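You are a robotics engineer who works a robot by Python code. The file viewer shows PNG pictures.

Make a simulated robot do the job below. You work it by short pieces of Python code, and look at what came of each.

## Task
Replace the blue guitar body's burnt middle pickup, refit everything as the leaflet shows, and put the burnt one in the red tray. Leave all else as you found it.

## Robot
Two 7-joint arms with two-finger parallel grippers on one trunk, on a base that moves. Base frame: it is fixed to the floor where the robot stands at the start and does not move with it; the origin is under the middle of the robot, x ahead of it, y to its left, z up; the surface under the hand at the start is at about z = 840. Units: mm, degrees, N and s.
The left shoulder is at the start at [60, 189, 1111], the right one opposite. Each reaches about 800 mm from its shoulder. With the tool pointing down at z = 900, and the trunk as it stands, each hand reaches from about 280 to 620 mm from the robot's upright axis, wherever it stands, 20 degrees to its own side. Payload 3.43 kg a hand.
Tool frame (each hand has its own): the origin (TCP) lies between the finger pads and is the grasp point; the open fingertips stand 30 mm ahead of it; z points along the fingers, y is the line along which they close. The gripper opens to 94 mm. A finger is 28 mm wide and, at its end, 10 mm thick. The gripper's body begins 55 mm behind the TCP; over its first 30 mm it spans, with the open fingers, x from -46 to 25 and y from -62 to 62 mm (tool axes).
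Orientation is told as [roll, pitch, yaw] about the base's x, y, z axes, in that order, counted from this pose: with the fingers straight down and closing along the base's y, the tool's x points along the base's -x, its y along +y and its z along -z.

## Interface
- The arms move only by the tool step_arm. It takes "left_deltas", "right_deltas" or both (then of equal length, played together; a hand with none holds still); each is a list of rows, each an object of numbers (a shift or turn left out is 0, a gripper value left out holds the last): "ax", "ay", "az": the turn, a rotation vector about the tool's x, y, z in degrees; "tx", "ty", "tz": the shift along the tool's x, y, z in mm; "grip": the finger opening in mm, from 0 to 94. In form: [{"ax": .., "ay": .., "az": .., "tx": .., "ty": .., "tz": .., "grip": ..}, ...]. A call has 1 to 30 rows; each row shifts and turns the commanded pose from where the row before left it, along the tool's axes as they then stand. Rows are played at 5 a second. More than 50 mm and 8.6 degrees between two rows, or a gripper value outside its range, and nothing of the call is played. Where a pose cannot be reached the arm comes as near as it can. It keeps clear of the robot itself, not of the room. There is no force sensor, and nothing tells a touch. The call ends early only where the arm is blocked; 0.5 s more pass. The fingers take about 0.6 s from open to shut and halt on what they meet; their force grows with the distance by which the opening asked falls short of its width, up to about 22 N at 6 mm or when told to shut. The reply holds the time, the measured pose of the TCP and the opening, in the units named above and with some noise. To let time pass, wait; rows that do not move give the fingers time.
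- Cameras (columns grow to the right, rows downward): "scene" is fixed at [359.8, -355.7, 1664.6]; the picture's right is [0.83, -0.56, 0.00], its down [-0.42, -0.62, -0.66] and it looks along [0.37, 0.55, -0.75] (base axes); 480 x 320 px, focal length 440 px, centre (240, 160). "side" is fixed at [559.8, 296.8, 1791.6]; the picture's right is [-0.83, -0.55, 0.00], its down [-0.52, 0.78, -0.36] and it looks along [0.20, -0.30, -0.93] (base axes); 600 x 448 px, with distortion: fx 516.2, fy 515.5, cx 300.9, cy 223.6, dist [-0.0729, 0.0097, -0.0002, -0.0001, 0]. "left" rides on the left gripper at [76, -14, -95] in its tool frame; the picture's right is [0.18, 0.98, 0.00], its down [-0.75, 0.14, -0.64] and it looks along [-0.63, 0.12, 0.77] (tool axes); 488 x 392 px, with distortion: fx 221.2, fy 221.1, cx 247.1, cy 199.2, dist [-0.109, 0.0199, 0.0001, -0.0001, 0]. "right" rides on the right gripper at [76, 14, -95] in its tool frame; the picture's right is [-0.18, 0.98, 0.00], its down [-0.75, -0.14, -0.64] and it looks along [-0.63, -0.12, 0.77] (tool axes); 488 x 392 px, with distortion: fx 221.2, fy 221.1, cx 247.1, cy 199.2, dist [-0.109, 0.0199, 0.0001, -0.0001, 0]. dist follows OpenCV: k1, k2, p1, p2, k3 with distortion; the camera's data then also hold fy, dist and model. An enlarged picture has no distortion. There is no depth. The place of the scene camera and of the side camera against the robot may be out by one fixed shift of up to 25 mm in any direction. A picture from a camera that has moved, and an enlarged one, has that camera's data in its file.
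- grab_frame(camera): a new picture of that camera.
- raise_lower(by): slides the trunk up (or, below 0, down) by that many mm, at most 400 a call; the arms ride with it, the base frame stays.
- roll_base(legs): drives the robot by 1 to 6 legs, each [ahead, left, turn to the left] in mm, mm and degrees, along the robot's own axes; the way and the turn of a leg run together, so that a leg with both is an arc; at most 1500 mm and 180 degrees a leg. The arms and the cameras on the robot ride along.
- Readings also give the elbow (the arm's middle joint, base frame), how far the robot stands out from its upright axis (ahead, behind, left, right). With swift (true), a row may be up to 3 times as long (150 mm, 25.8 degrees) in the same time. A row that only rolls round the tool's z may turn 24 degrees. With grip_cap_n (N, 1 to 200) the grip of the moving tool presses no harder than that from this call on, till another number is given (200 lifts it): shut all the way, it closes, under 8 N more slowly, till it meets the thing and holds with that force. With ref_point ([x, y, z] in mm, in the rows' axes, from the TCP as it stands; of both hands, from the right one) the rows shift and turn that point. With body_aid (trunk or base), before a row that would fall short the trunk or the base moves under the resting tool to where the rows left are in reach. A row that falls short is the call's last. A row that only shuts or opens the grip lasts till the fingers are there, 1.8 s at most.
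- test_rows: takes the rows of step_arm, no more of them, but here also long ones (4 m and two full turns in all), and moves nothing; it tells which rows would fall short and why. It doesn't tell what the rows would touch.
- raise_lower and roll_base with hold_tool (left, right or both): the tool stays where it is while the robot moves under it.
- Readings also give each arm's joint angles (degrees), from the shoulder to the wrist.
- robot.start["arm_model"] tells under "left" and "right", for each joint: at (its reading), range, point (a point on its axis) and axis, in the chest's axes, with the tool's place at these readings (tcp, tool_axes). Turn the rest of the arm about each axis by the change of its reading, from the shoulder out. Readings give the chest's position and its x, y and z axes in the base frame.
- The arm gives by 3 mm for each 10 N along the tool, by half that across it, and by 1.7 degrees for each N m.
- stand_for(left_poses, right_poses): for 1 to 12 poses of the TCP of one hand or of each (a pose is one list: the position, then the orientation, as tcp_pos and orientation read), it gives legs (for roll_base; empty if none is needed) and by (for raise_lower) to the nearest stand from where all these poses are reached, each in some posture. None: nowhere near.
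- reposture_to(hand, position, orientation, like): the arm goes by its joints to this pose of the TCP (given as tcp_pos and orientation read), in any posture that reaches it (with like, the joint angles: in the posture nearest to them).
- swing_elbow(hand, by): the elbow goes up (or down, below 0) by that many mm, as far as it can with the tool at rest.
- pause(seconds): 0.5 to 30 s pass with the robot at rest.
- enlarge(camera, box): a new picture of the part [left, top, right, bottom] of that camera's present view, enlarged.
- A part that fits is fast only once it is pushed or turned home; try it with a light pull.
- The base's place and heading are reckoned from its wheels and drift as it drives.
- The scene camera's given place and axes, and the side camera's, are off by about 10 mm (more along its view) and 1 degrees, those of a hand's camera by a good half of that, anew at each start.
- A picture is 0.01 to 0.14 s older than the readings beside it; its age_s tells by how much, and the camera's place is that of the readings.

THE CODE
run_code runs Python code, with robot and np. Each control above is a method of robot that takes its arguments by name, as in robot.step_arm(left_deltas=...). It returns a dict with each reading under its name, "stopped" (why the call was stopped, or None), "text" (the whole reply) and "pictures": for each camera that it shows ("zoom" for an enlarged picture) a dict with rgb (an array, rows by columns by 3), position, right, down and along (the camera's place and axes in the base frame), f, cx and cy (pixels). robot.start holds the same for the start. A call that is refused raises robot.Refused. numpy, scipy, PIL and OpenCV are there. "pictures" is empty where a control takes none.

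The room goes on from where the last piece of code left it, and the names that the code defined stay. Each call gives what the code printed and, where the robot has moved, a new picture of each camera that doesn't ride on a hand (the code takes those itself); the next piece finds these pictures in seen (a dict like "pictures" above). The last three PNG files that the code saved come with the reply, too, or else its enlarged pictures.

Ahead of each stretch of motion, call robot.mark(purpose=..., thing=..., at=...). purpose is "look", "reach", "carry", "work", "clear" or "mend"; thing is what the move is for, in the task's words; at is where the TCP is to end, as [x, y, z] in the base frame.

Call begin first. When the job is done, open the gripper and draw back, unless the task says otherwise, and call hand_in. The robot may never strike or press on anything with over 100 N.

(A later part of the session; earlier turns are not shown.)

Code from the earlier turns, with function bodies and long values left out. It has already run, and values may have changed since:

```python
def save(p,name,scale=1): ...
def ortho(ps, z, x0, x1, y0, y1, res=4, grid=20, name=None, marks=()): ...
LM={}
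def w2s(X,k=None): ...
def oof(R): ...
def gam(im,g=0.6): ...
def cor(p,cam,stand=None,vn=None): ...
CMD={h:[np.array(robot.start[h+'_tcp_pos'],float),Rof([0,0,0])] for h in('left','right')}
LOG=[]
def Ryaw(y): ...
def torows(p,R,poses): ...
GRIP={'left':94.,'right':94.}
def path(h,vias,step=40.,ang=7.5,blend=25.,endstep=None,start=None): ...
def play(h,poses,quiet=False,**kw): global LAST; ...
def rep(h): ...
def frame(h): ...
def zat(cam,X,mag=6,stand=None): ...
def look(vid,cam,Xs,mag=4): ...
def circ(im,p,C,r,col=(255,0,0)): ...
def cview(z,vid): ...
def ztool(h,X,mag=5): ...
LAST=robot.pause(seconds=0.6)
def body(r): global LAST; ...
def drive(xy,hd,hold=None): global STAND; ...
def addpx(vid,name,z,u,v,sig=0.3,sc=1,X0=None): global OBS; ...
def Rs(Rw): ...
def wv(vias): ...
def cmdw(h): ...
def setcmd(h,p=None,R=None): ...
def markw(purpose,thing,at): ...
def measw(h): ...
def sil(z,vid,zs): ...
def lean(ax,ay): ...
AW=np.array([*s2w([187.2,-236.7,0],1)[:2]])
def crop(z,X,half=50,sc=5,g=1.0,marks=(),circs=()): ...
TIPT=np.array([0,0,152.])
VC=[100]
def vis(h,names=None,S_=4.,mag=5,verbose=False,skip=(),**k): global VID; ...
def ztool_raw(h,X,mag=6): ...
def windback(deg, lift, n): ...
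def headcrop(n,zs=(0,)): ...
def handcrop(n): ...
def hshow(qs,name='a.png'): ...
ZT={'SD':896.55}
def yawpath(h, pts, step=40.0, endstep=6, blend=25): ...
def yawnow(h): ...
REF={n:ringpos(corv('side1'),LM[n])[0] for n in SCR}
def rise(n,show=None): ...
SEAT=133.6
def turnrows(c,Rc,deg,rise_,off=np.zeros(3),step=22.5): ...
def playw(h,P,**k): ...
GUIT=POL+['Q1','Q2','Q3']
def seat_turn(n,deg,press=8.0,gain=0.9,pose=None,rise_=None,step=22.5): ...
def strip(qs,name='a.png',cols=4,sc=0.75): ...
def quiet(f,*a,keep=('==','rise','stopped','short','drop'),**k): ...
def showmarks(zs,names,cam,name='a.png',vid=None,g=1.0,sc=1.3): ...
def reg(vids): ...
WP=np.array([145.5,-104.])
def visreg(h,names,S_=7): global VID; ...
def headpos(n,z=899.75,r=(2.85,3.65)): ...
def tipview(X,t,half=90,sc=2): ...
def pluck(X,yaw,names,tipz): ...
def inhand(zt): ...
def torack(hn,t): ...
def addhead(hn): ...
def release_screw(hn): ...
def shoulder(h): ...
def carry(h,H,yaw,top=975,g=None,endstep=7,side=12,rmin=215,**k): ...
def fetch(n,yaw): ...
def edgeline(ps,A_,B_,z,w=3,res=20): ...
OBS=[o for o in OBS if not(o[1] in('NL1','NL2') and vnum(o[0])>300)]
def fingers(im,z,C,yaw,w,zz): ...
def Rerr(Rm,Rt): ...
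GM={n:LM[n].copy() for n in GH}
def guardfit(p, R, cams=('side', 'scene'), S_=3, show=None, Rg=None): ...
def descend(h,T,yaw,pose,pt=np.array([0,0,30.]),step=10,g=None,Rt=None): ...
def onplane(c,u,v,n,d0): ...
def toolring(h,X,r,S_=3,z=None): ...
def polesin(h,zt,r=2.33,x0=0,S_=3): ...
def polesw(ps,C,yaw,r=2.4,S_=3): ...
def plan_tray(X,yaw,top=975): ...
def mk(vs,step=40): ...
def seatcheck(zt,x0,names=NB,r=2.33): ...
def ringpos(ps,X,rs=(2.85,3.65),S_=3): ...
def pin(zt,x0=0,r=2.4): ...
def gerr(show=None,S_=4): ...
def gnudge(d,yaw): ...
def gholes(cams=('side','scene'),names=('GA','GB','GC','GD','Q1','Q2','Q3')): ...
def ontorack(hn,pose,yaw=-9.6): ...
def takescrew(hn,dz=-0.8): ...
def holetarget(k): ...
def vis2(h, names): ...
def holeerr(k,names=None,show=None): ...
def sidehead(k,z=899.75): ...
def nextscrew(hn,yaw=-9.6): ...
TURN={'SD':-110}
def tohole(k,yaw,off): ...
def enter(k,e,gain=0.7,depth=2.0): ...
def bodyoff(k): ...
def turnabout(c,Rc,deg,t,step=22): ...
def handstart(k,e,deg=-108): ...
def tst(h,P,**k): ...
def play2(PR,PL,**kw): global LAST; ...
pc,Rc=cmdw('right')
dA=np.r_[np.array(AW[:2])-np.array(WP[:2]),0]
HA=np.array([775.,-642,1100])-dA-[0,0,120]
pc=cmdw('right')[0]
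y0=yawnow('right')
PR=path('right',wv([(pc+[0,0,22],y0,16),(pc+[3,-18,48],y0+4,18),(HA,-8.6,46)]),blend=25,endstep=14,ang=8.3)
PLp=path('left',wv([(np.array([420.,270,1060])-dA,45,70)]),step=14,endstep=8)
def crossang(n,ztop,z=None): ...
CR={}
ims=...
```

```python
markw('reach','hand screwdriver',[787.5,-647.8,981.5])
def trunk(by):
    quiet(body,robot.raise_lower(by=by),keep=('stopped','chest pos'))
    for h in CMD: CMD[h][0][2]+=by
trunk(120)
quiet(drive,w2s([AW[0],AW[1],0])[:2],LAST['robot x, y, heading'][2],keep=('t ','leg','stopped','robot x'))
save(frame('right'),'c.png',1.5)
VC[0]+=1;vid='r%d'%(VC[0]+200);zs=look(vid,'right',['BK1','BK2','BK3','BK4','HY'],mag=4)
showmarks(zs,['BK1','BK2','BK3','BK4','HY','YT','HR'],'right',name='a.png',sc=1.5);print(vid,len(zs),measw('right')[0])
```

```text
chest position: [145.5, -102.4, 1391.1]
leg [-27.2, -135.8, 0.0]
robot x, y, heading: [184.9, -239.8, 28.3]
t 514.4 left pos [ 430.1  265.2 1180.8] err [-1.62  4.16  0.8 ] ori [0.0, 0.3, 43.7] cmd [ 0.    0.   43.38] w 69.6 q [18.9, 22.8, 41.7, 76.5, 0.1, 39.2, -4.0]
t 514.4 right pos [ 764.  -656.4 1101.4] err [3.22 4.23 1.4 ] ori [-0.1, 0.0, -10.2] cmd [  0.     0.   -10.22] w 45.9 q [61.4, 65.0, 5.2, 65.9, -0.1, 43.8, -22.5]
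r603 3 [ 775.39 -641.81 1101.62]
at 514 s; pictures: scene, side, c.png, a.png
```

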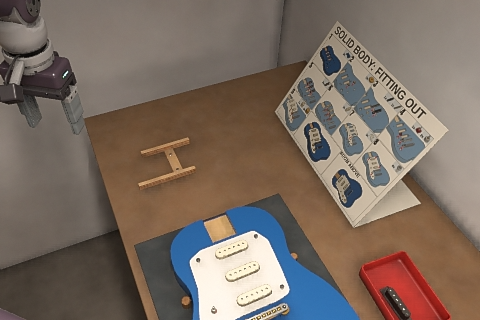

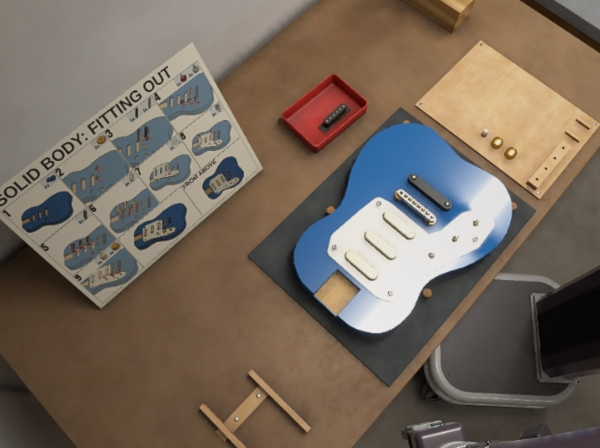

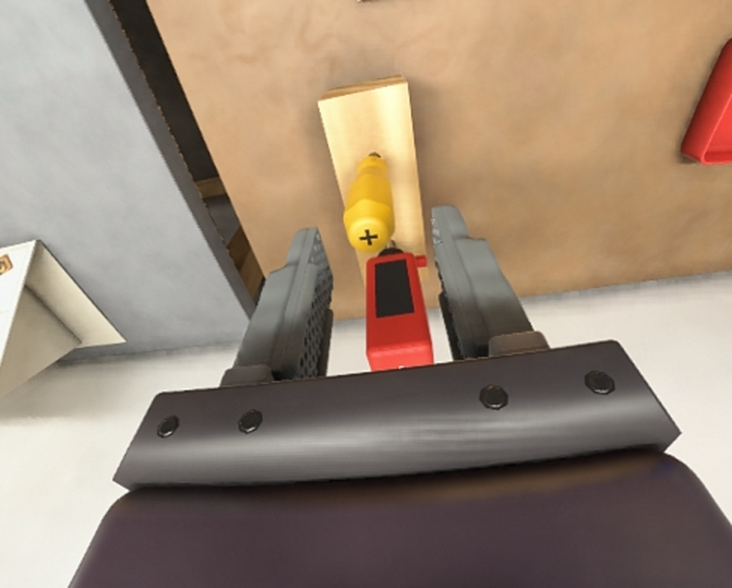

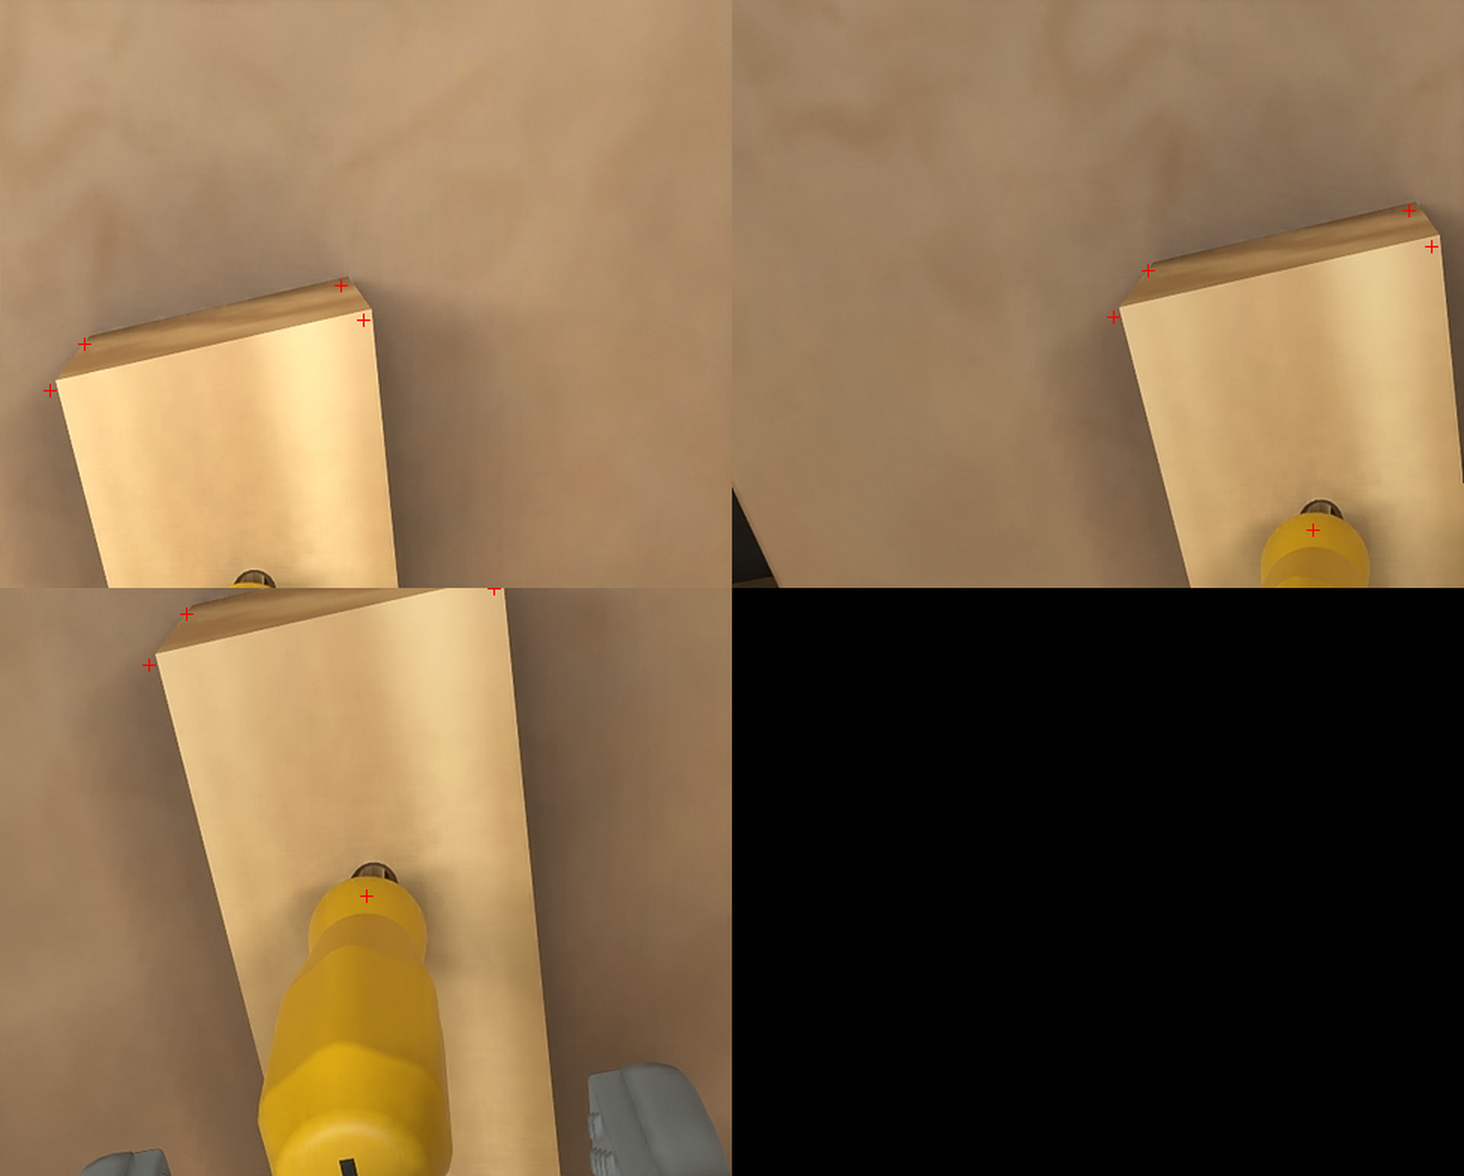

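```python
for n,(u,v) in dict(BK1=(371.5,309),BK2=(56,380.5),BK3=(349,276.5),BK4=(90,336.5)).items(): addpx(vid,n,zs[0],u,v,0.4,1.5)
VID=vid;p,R=reg(vid);print(p,oof(R),cmdw('right')[0])
for h in('right','left'):
    pm,Rm=measw(h);setcmd(h,pm+[1,0,-1.5]);print(h,cmdw(h)[0])
zt_=zat('right',[789,-649,1033],5);zh=zat('right',[788,-648,985],3)
n_,o_=sil(zh,vid,np.arange(950,1030,8))
c=cview(zt_,vid);save(ortho([c],1033.1,765,812,-672,-625,12,grid=5,name='a.png',marks=[LM['HY']]),'b.png');save(zh,'b.png',1.5)
```

```text
stand 5 [ 1.27 -0.86  1.42] -> [ 3.25 -1.94  1.33]
[ 776.66 -643.   1101.64] [-0.11  0.09 -8.94] [ 773.64 -649.1  1100.  ]
right [ 777.73 -643.84 1100.12]
left [ 422.82  268.59 1179.08]
r603 n [0.3  0.95 0.  ]
[[ 950.    958.    966.    974.    982.    990.    998.   1006.   1014.   1022.  ]
 [  -1.7    -2.47   -2.87   -3.45   -3.62   -3.67   -3.72   -4.07   -4.2    -4.12]
 [  23.7    24.75   27.35   28.9    29.25   29.65   29.75   30.15   30.1    29.75]]
at 514 s; pictures: a.png, b.png
```

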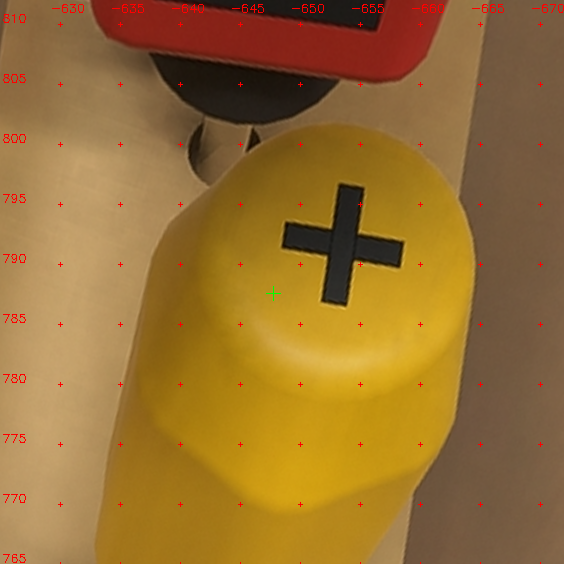

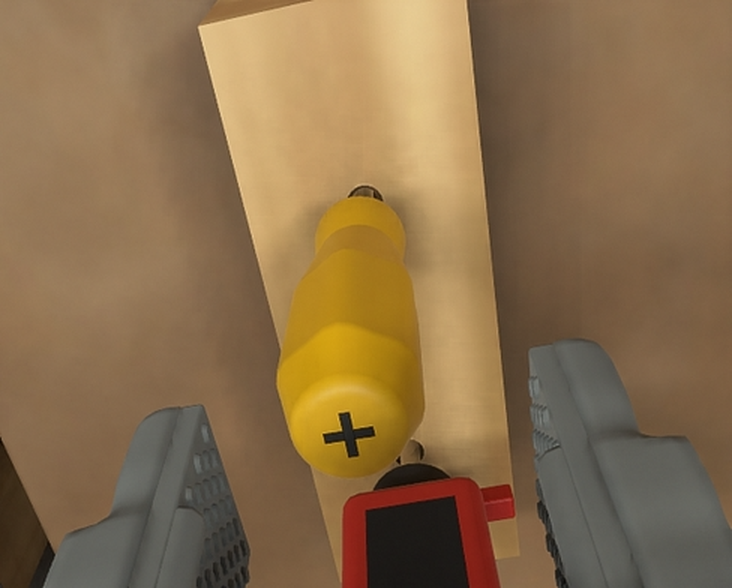

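```python
Lr=lean(4.1/203,-5.7/203);Rg=Lr@Ryaw(-8.8);ax_=Lr@[0,0,1.];top=np.array([791.6,-653.5,1033.1])
offc=cmdw('right')[0]-p;print(offc)
G=top-ax_*50.5
P=path('right',wv([(top+ax_*45+offc,Rg,46),(top+ax_*5+offc,Rg,46),(G+offc,Rg,42)]),step=22,blend=12,endstep=5)
if tst('right',P): play('right',P)
pm,Rm=measw('right');print(pm-G,oof(Rm),oof(Rg))
save(frame('right'),'c.png',1.5)
z=ztool('right',[0,0,45],3);im=gam(z['rgb'],.8).copy()
for t_,r_ in((72.5,5),(72.5,3),(45,10.5),(17,14)): circ(im,z,[0,0,t_],r_)
save(im,'a.png',2)
```

```text
[ 1.07 -0.84 -1.52]
8 every row is in reach
t 516.8 right pos [ 778.4 -665.5  982.1] err [-0.3  -0.63  0.99] ori [1.4, 1.7, -10.1] cmd [  1.41   1.39 -10.11] w 42.5 q [61.9, 93.4, -1.0, 38.7, 0.8, 50.9, -23.6]
[ 0.68 -1.35  0.1 ] [ 1.37  1.63 -8.97] [ 1.41  1.39 -8.78]
at 517 s; pictures: scene, side, c.png, a.png
```

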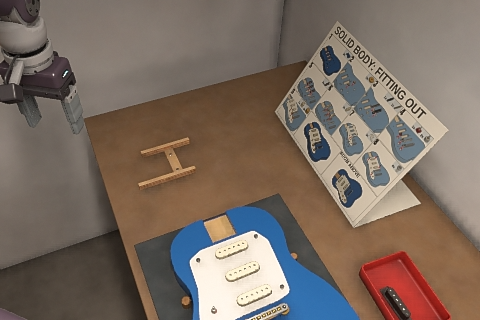

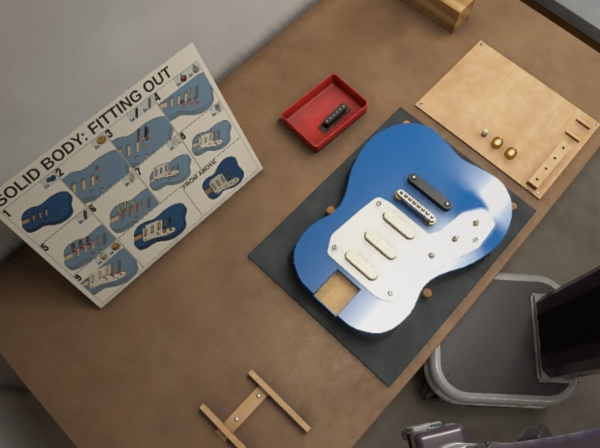

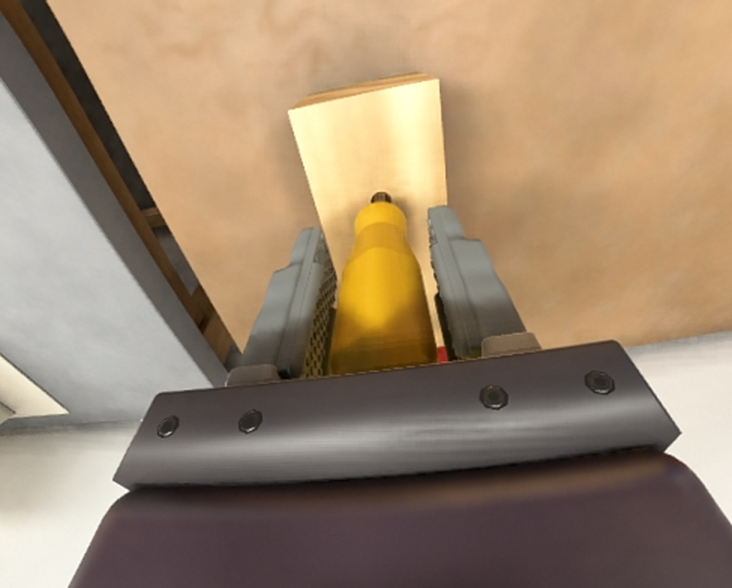

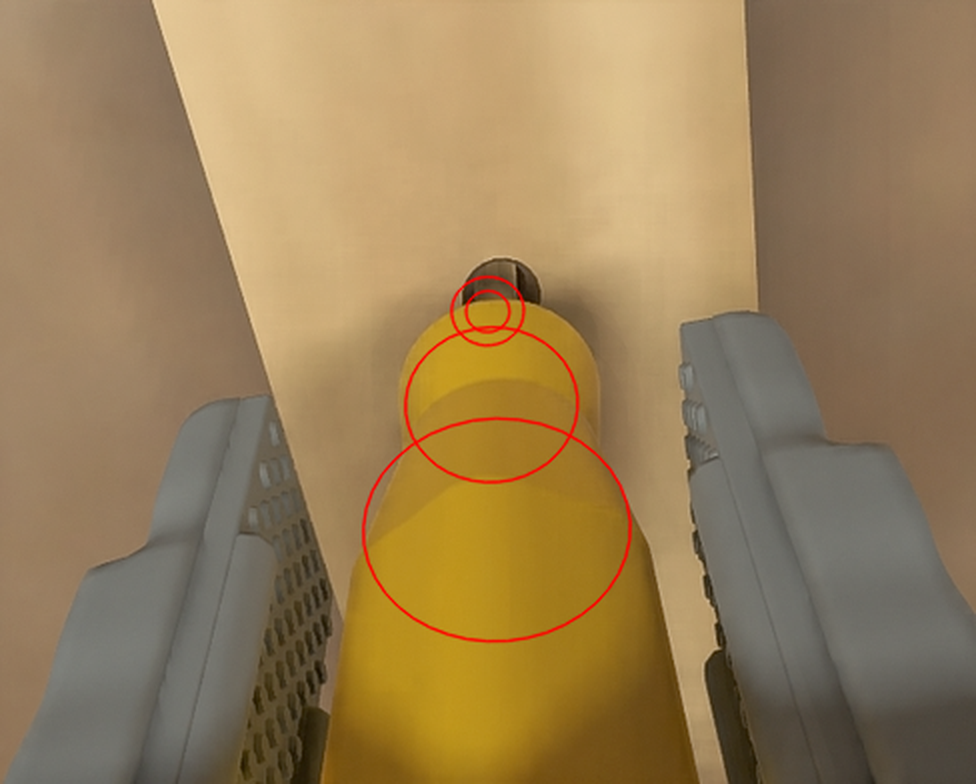

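```python
pc,Rc=cmdw('right')
playw('right',[(pc+[-0.7,1.1,-1.0],Rc,34),(pc+[-0.7,1.1,-1.0],Rc,0)],quiet=True);print(LAST['right_gripper_width'])
pc,Rc=cmdw('right');markw('carry','hand screwdriver',np.r_[LM['SB'][:2],1041])
P=path('right',wv([(pc+ax_*66,Rc),(pc+ax_*66+[0,0,30],-8.8)]),step=22,blend=10,endstep=14)
play('right',P)
z=ztool('right',[0,0,100],4);im=gam(z['rgb'],.8).copy()
for t_,r_ in((135.5,3),(125,3),(110,3),(45,12)): circ(im,z,[0,0,t_],r_)
save(im,'a.png',2);print(TIPT,SEAT,REF)
```

```text
26.9
t 519.1 right pos [ 779.6 -666.7 1076.8] err [ 0.29 -1.06  0.73] ori [0.0, 0.1, -10.3] cmd [  0.     0.   -10.13] w 26.9 q [61.5, 72.7, 3.9, 56.0, 0.0, 47.5, -22.7]
[  0.     0.15 135.5 ] 133.6 {'SA': array([0.09, 0.1 ]), 'SB': array([0.06, 0.1 ]), 'SC': array([ 0.02, -0.07]), 'SD': array([0.01, 0.02])}
at 519 s; pictures: scene, side, a.png
```

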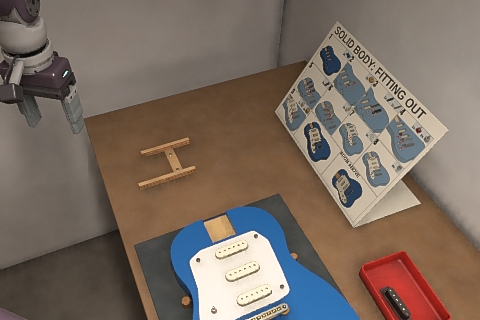

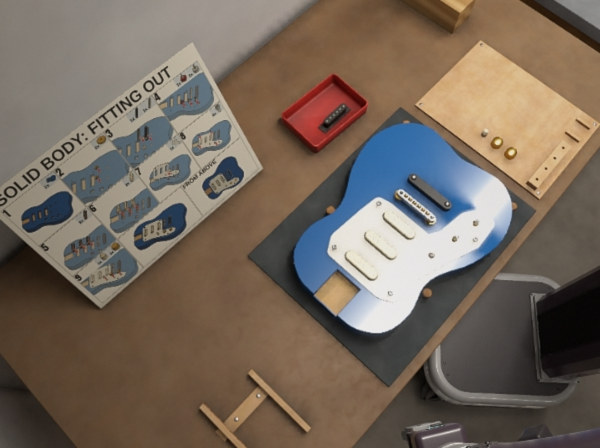

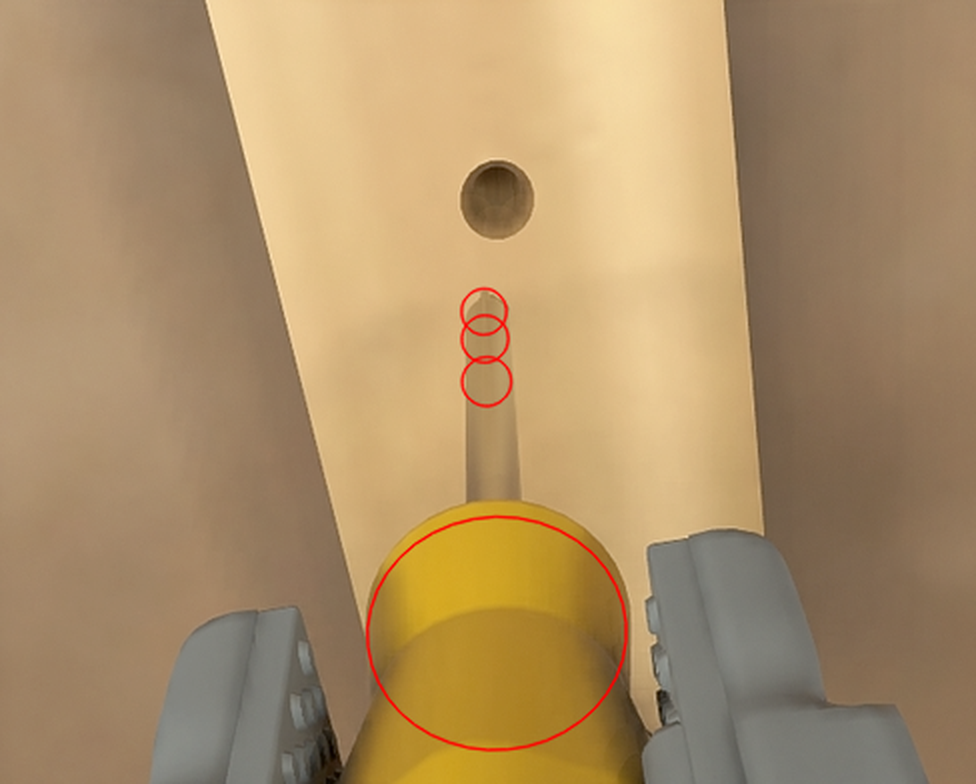

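```python
for n,d in dict(Q1=(0.2,0),Q2=(0.15,0.1),Q3=(0.25,0.05)).items(): LM[n]=GM[n]+np.r_[d,0]
S0=shoulder('right');AZ={n:np.degrees(np.arctan2(*(LM[n]-S0)[1::-1])) for n in('SA','SB','SC','SD')};print(S0,AZ,{n:np.linalg.norm((LM[n]-S0)[:2]).round() for n in AZ})
def longtest(pts):
    P=[(w2s(a),Rs(Ryaw(y)),None) for a,y in pts];print(robot.test_rows(right_deltas=torows(*CMD['right'],P))['text'][:400])
for n in AZ:
    X=np.r_[LM[n][:2],1056];a=AZ[n];print(n,end=' ')
    longtest([(X,a+10),(X,a+166),(X-[0,0,35],a+166),(X-[0,0,35],a),(X-[0,0,35],a-166)])
y1=163.5;H=np.r_[LM['SB'][:2],899.5+SEAT+10];markw('carry','hand screwdriver',H)
p0=cmdw('right')[0];v1=p0+(H-p0)*0.25;v1[2]=1078;v2=p0+(H-p0)*0.95;v2[2]=1062
P=yawpath('right',[-8.8,(v1,30),(v2,y1-8),(H,y1)],blend=25,step=40)
if tst('right',P): play('right',P,swift=True)
p,R=visreg('right',GUIT);print(p,oof(R))
```

```text
[ 335.13 -373.59 1390.49] {'SA': np.float64(48.1570036212195), 'SB': np.float64(39.55210674903405), 'SC': np.float64(61.799970176885296), 'SD': np.float64(59.3849868722357)} {'SA': np.float64(521.0), 'SB': np.float64(420.0), 'SC': np.float64(461.0), 'SD': np.float64(267.0)}
SA every row is in reach
SB every row is in reach
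SC every row is in reach
SD every row is in reach
17 every row is in reach
t 523.5 right pos [ 658.1 -114.7 1044. ] err [-0.85  0.29  0.9 ] ori [0.3, 0.0, 162.3] cmd [  0.     0.   162.17] w 26.9 q [-9.4, 53.8, 21.8, 83.8, -0.2, 20.6, -124.0]
M1(0.51,-2.94|0.28) N6(0.84,-3.26|0.29) N5(0.81,-3.20|0.34) N4(0.80,-3.19|0.33) N3(0.77,-3.17|0.33) N2(0.72,-3.15|0.31) N1(0.70,-3.14|0.32) Q2(0.85,-2.63|0.30) 
stand 5 [ 3.25 -1.94  1.33] -> [3.29 0.05 1.39]
[ 657.46 -105.17 1043.85] [  0.13  -0.19 163.55]
at 524 s; pictures: scene, side, 3352_zoom.png, 3353_zoom.png, 3354_zoom.png
```

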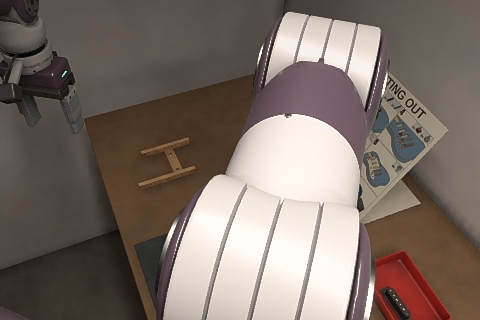

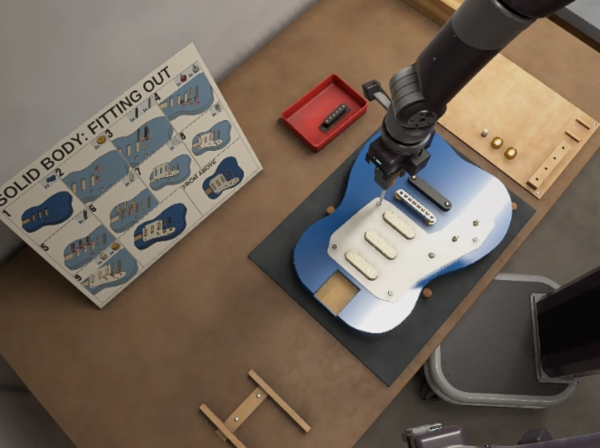

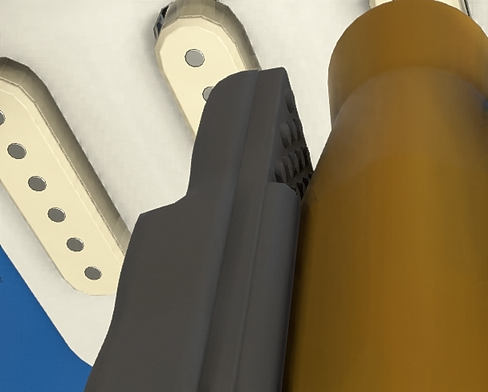

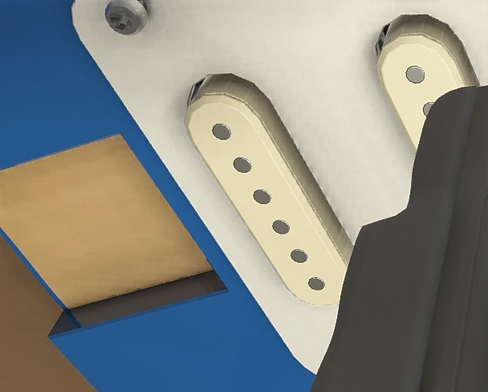

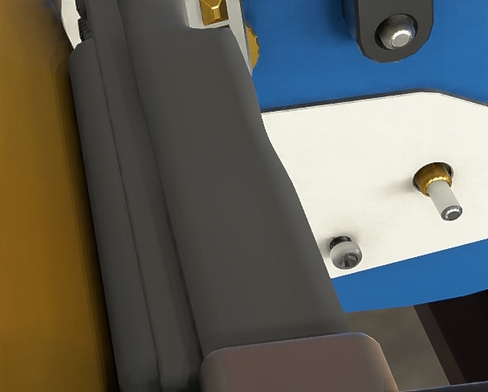

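```python
VIDA=vid;p,R=reg([VIDA,VID]);print(p,oof(R),cmdw('right')[0])
p,R=vis('right',GUIT,verbose=True)
tip=p+R@TIPT;print(tip,LM['SB'])
zs_=cor(zat('side',tip,6),'side');zh=cview(ztool_raw('right',TIPT),VID)
mk_=[p+R@(TIPT-[0,0,k]) for k in(0,5,10,15,20)]
hshow([crop(zs_,tip,half=55,sc=6,marks=mk_,circs=[(np.r_[LM['SB'][:2],899.4],3.65)]),crop(zh,tip,half=55,sc=6,marks=mk_,circs=[(np.r_[LM['SB'][:2],899.4],3.65)])])
```

```text
stand 5 [3.29 0.05 1.39] -> [ 3.19 -0.6   1.34]
[ 657.44 -105.51 1043.9 ] [  0.05  -0.2  163.5 ] [ 659.1  -104.56 1043.1 ]
M1(0.47,-1.59|0.27) N6(0.72,-1.90|0.35) N5(0.68,-1.86|0.29) N4(0.68,-1.81|0.33) N3(0.70,-1.85|0.32) N2(0.66,-1.82|0.32) N1(0.61,-1.78|0.32) Q2(0.76,-1.24|0.26) 
r405 8 rms 0.26 vn [-0.58  0.51  0.   -0.12 -0.08 -0.07] tool [ 657.42 -105.48 1043.95] [  0.05  -0.19 163.51]
[ 656.91 -105.61  908.45] [ 659.18 -105.96  895.53]
at 524 s; pictures: a.png
```

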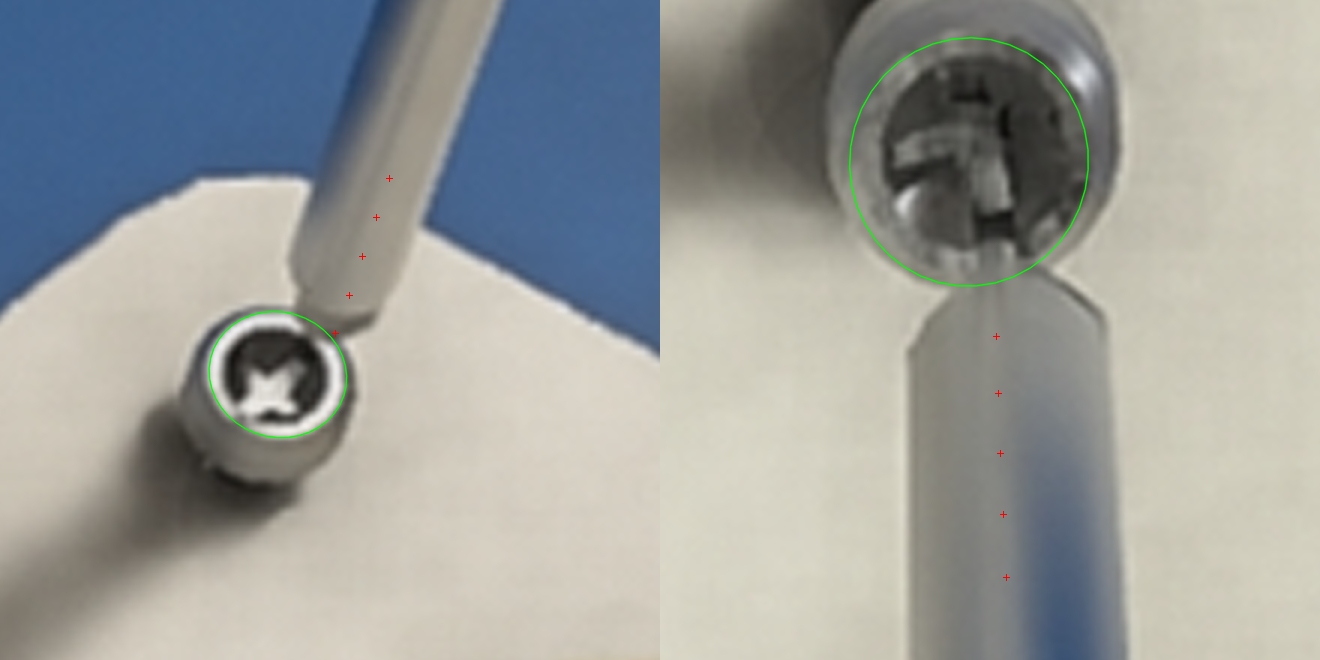

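```python
TIPT[:2]=[0.8,0.45];ZT['SB']=899.4
markw('work','pickguard screw',np.r_[LM['SB'][:2],899.4+SEAT])
p,R=quiet(seat_turn,'SB',-290,press=8.0,keep=('tip err','screw in','stopped','drop'))
print(TURN,'head top by hand height %.2f'%(p[2]-SEAT));rise('SB');hshow([headcrop('SB'),handcrop('SB')])
```

```text
tip err [1.58 0.16] gap 9.1 dz 0.9
screw in tool [ -1.71  -0.66 133.54] over cmd 8.6 J7 165.8 w 26.9
{'SD': -110, 'SA': -110, 'SC': -108, 'SB': -398} head top by hand height 899.34
rise SB 2.95 lat 0.06 score 0.40
at 527 s; pictures: scene, side, a.png
```

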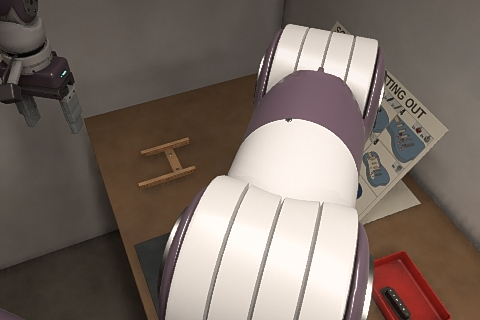

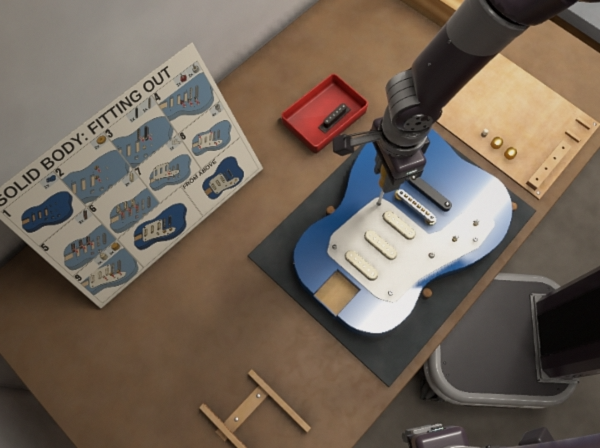

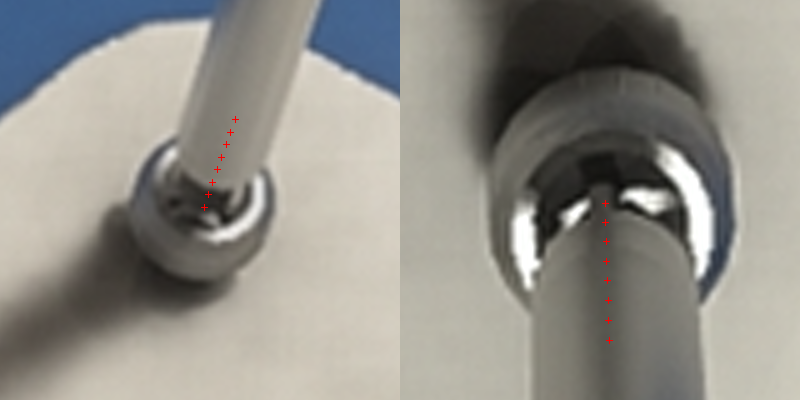

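```python
SEAT=134.0;ZT['SB']=898.8
def back(n,deg=270):
    windback(deg,14.5,n);p,R=vis2('right',GUIT);h0,z=rise(n);a,_=crossang(n,ZT[n],z)
    print('yaw mod 90 %.1f'%(oof(R)[2]%90),'tip err',(LM[n]-(p+R@TIPT))[:2]);return p,R,h0,a,z
p,R,h0,a,z=back('SB')
tip=p+R@TIPT;zh=cview(ztool_raw('right',TIPT),VID);mk_=[p+R@(TIPT-[0,0,k]) for k in(0,5,10,15,20)]
hshow([crop(z,tip,half=55,sc=6,marks=mk_,circs=[(np.r_[LM['SB'][:2],ZT['SB']],3.65)]),crop(zh,tip,half=55,sc=6,marks=mk_,circs=[(np.r_[LM['SB'][:2],ZT['SB']],3.65)])])
```

```text
rise SB 2.87 lat 0.06 score 0.73
cross SB 57.0 (0.70, depth 2.4)
yaw mod 90 53.3 tip err [1.73 1.46]
at 531 s; pictures: scene, side, a.png
```

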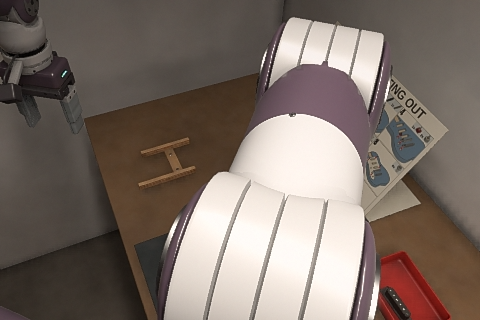

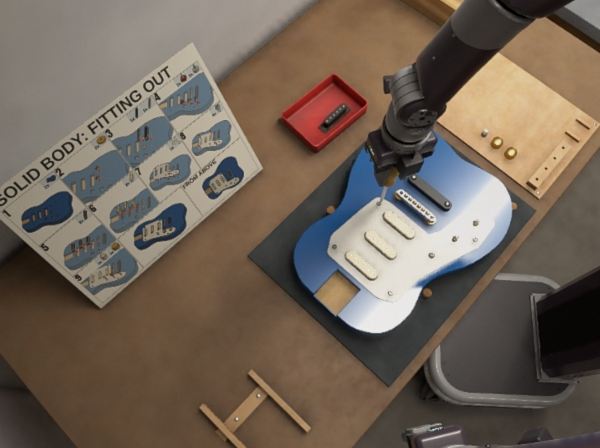

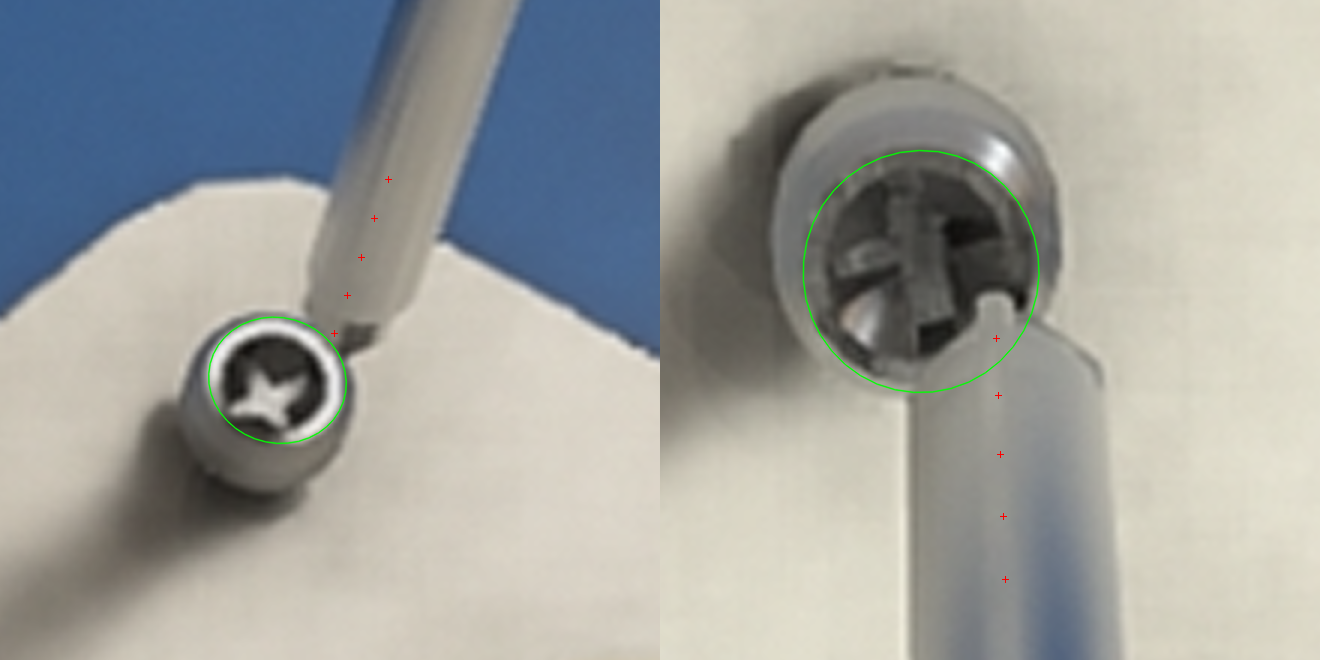

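```python
def go_stroke(n,deg,pose,press=8.0):
    p,R=quiet(seat_turn,n,deg,press=press,pose=pose,keep=('screw in','stopped'))
    ZT[n]=ZT[n]+0.8*deg/360;print('==',n,TURN[n],'ztop %.2f by hand %.2f'%(ZT[n],p[2]-SEAT));return p,R
def run(n,pose,k,hmin=0.85):
    qs=[]
    for i in range(k):
        go_stroke(n,-270,pose);qs.append(handcrop(n))
        p,R,h0,a,z=back(n);pose=(p,R);qs.append(crop(z,LM[n],half=40,sc=5))
        if abs((a-oof(R)[2]+45)%90-45)>15: print('cross did not follow');break
        if h0<hmin: break
    strip(qs);return pose,h0
pose,h0=run('SB',(p,R),4)
```

```text
screw in tool [ -0.56  -0.64 133.02] over cmd 7.6 J7 166.3 w 26.9
== SB -668 ztop 898.20 by hand 897.81
rise SB 2.32 lat 0.04 score 0.61
cross SB 58.5 (0.69, depth 2.4)
yaw mod 90 53.5 tip err [0.42 0.25]
screw in tool [ -0.97  -0.43 132.7 ] over cmd 7.3 J7 167.0 w 27.4
== SB -938 ztop 897.60 by hand 896.89
rise SB 1.64 lat 0.06 score 0.57
cross SB 58.5 (0.72, depth 2.4)
yaw mod 90 53.5 tip err [1.52 0.4 ]
screw in tool [ -0.62  -0.55 132.92] over cmd 7.5 J7 166.2 w 26.8
== SB -1208 ztop 897.00 by hand 896.52
rise SB 1.08 lat 0.06 score 0.55
cross SB 61.5 (0.55, depth 2.4)
yaw mod 90 53.3 tip err [ 1.02 -0.7 ]
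screw in tool [ -0.22  -0.53 132.99] over cmd 7.6 J7 165.4 w 26.6
== SB -1478 ztop 896.40 by hand 895.98
rise SB 0.43 lat 0.06 score 0.59
cross SB 57.0 (0.68, depth 2.4)
yaw mod 90 53.3 tip err [0.36 0.73]
at 558 s; pictures: scene, side, a.png
```

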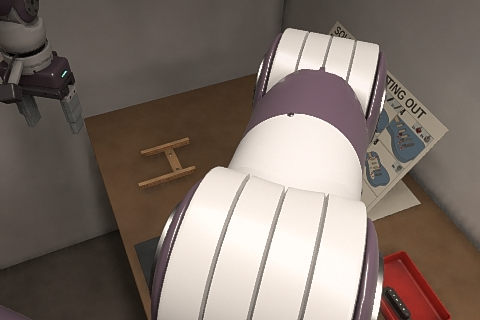

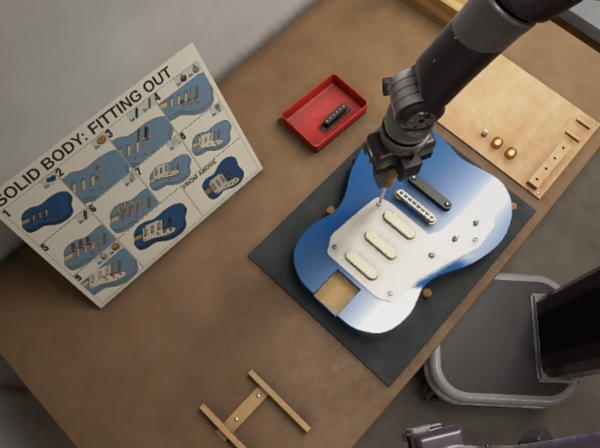

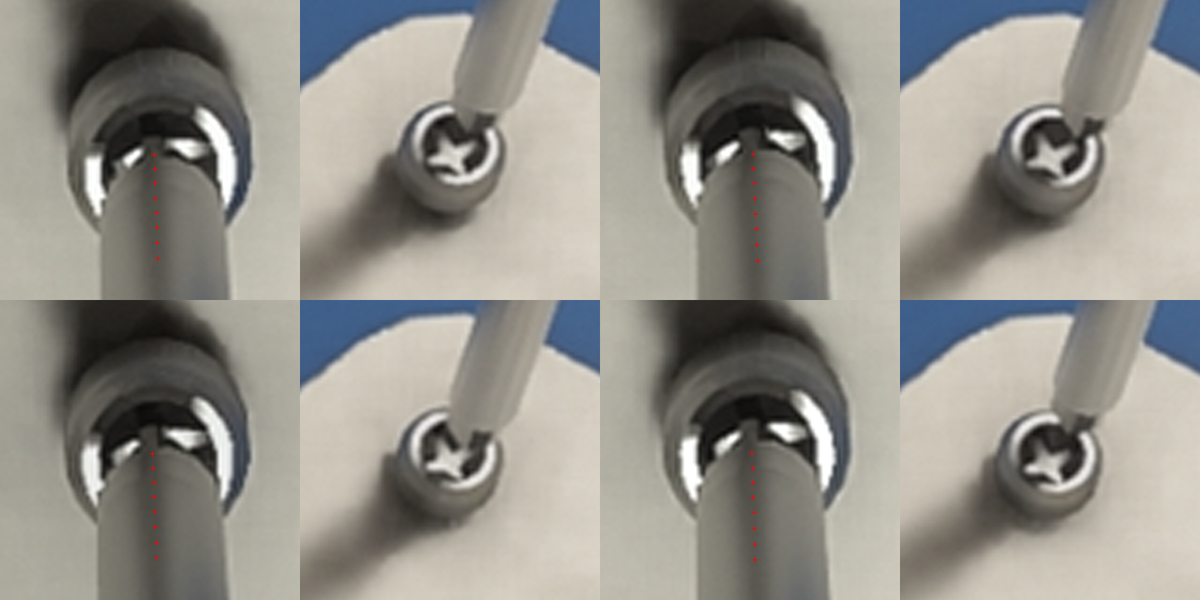

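```python
SEAT=133.55;ZT['SB']=896.4
def probe(n):
    p,R=vis2('right',GUIT);h=quiet(rise,n,keep=())[0]
    print('==',n,TURN[n],'yaw %.1f'%oof(R)[2],'cmd yaw %.1f'%yawnow('right'),'by hand %.2f'%(p[2]-SEAT),'over %.1f'%(p[2]-cmdw('right')[0][2]),'rise %.2f'%h,'w',LAST['right_gripper_width'],'J7',LAST['right_joint angles'][6],'n',len([o for o in OBS if o[0]==VID]))
    return p,R
def more(n,deg):
    c,Rc=cmdw('right');playw('right',turnrows(c,Rc,deg,0.8*deg/360),quiet=True);TURN[n]+=deg;ZT[n]+=0.8*deg/360
    return probe(n)
go_stroke('SB',-135,pose,press=9.5);probe('SB');qs=[handcrop('SB'),headcrop('SB')]
more('SB',-45);qs+=[handcrop('SB'),headcrop('SB')]
strip(qs,sc=1)
```

```text
screw in tool [  1.27  -0.04 133.42] over cmd 9.7 J7 31.7 w 26.6
== SB -1613 ztop 896.10 by hand 896.25
== SB -1613 yaw 8.7 cmd yaw 8.5 by hand 896.26 over 9.7 rise 0.39 w 26.6 J7 31.7 n 18
== SB -1658 yaw -36.6 cmd yaw -36.5 by hand 895.87 over 9.4 rise 0.13 w 26.6 J7 76.9 n 12
at 561 s; pictures: scene, side, a.png
```

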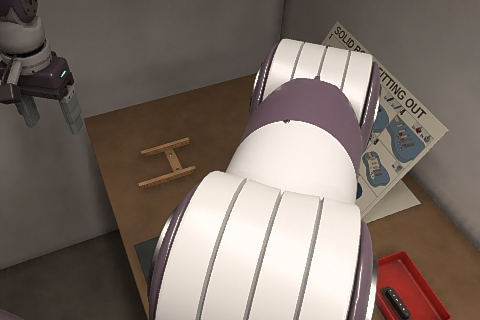

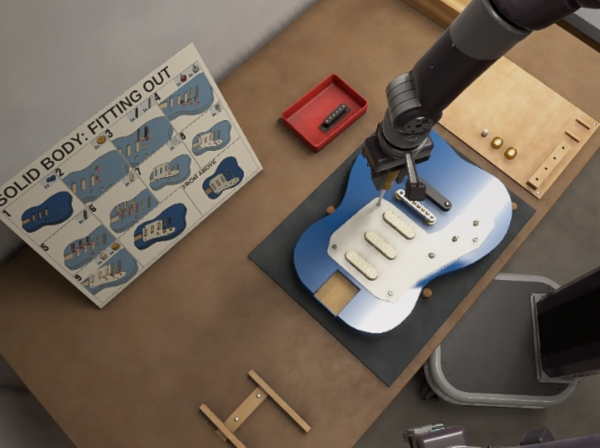

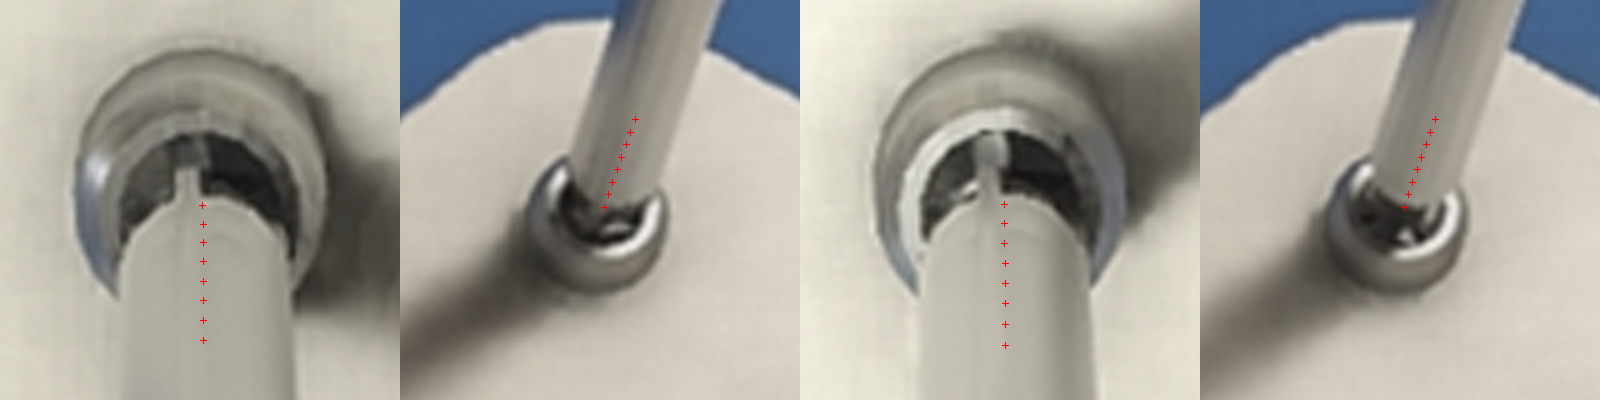

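```python
more('SB',-45);qs=qs[-2:]+[handcrop('SB'),headcrop('SB')]
strip(qs,sc=1)
```

```text
== SB -1703 yaw -81.3 cmd yaw -81.5 by hand 895.95 over 9.6 rise 0.13 w 27.1 J7 122.2 n 15
at 562 s; pictures: scene, side, a.png
```

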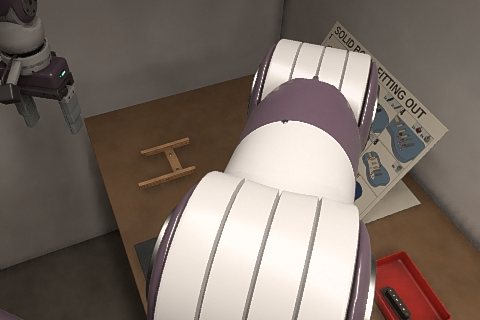

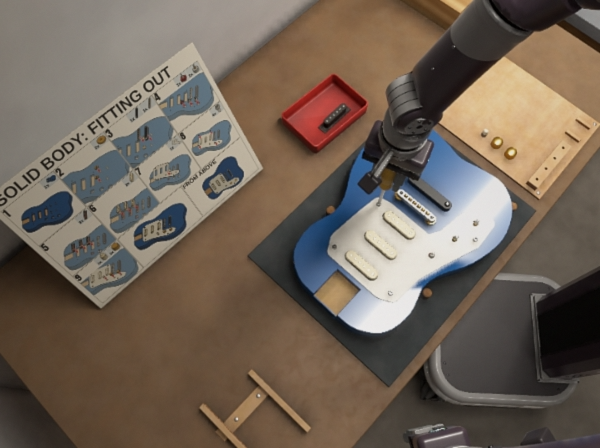

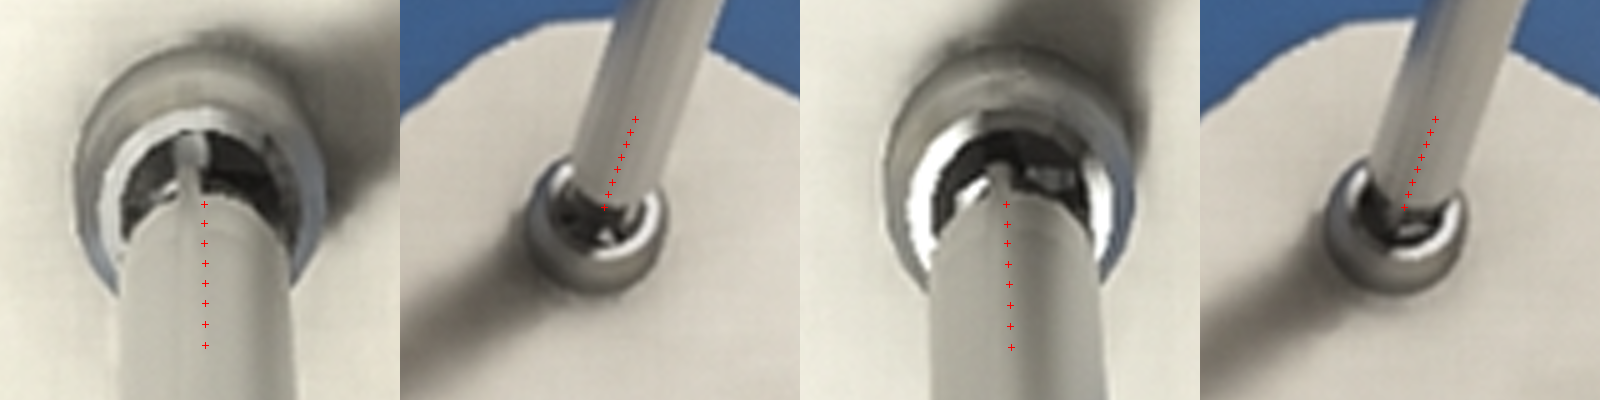

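```python
more('SB',-45);qs=qs[-2:]+[handcrop('SB'),headcrop('SB')]
strip(qs,sc=1)
```

```text
== SB -1748 yaw -126.5 cmd yaw -126.5 by hand 895.76 over 9.5 rise -0.04 w 27.0 J7 166.5 n 20
at 563 s; pictures: scene, side, a.png
```

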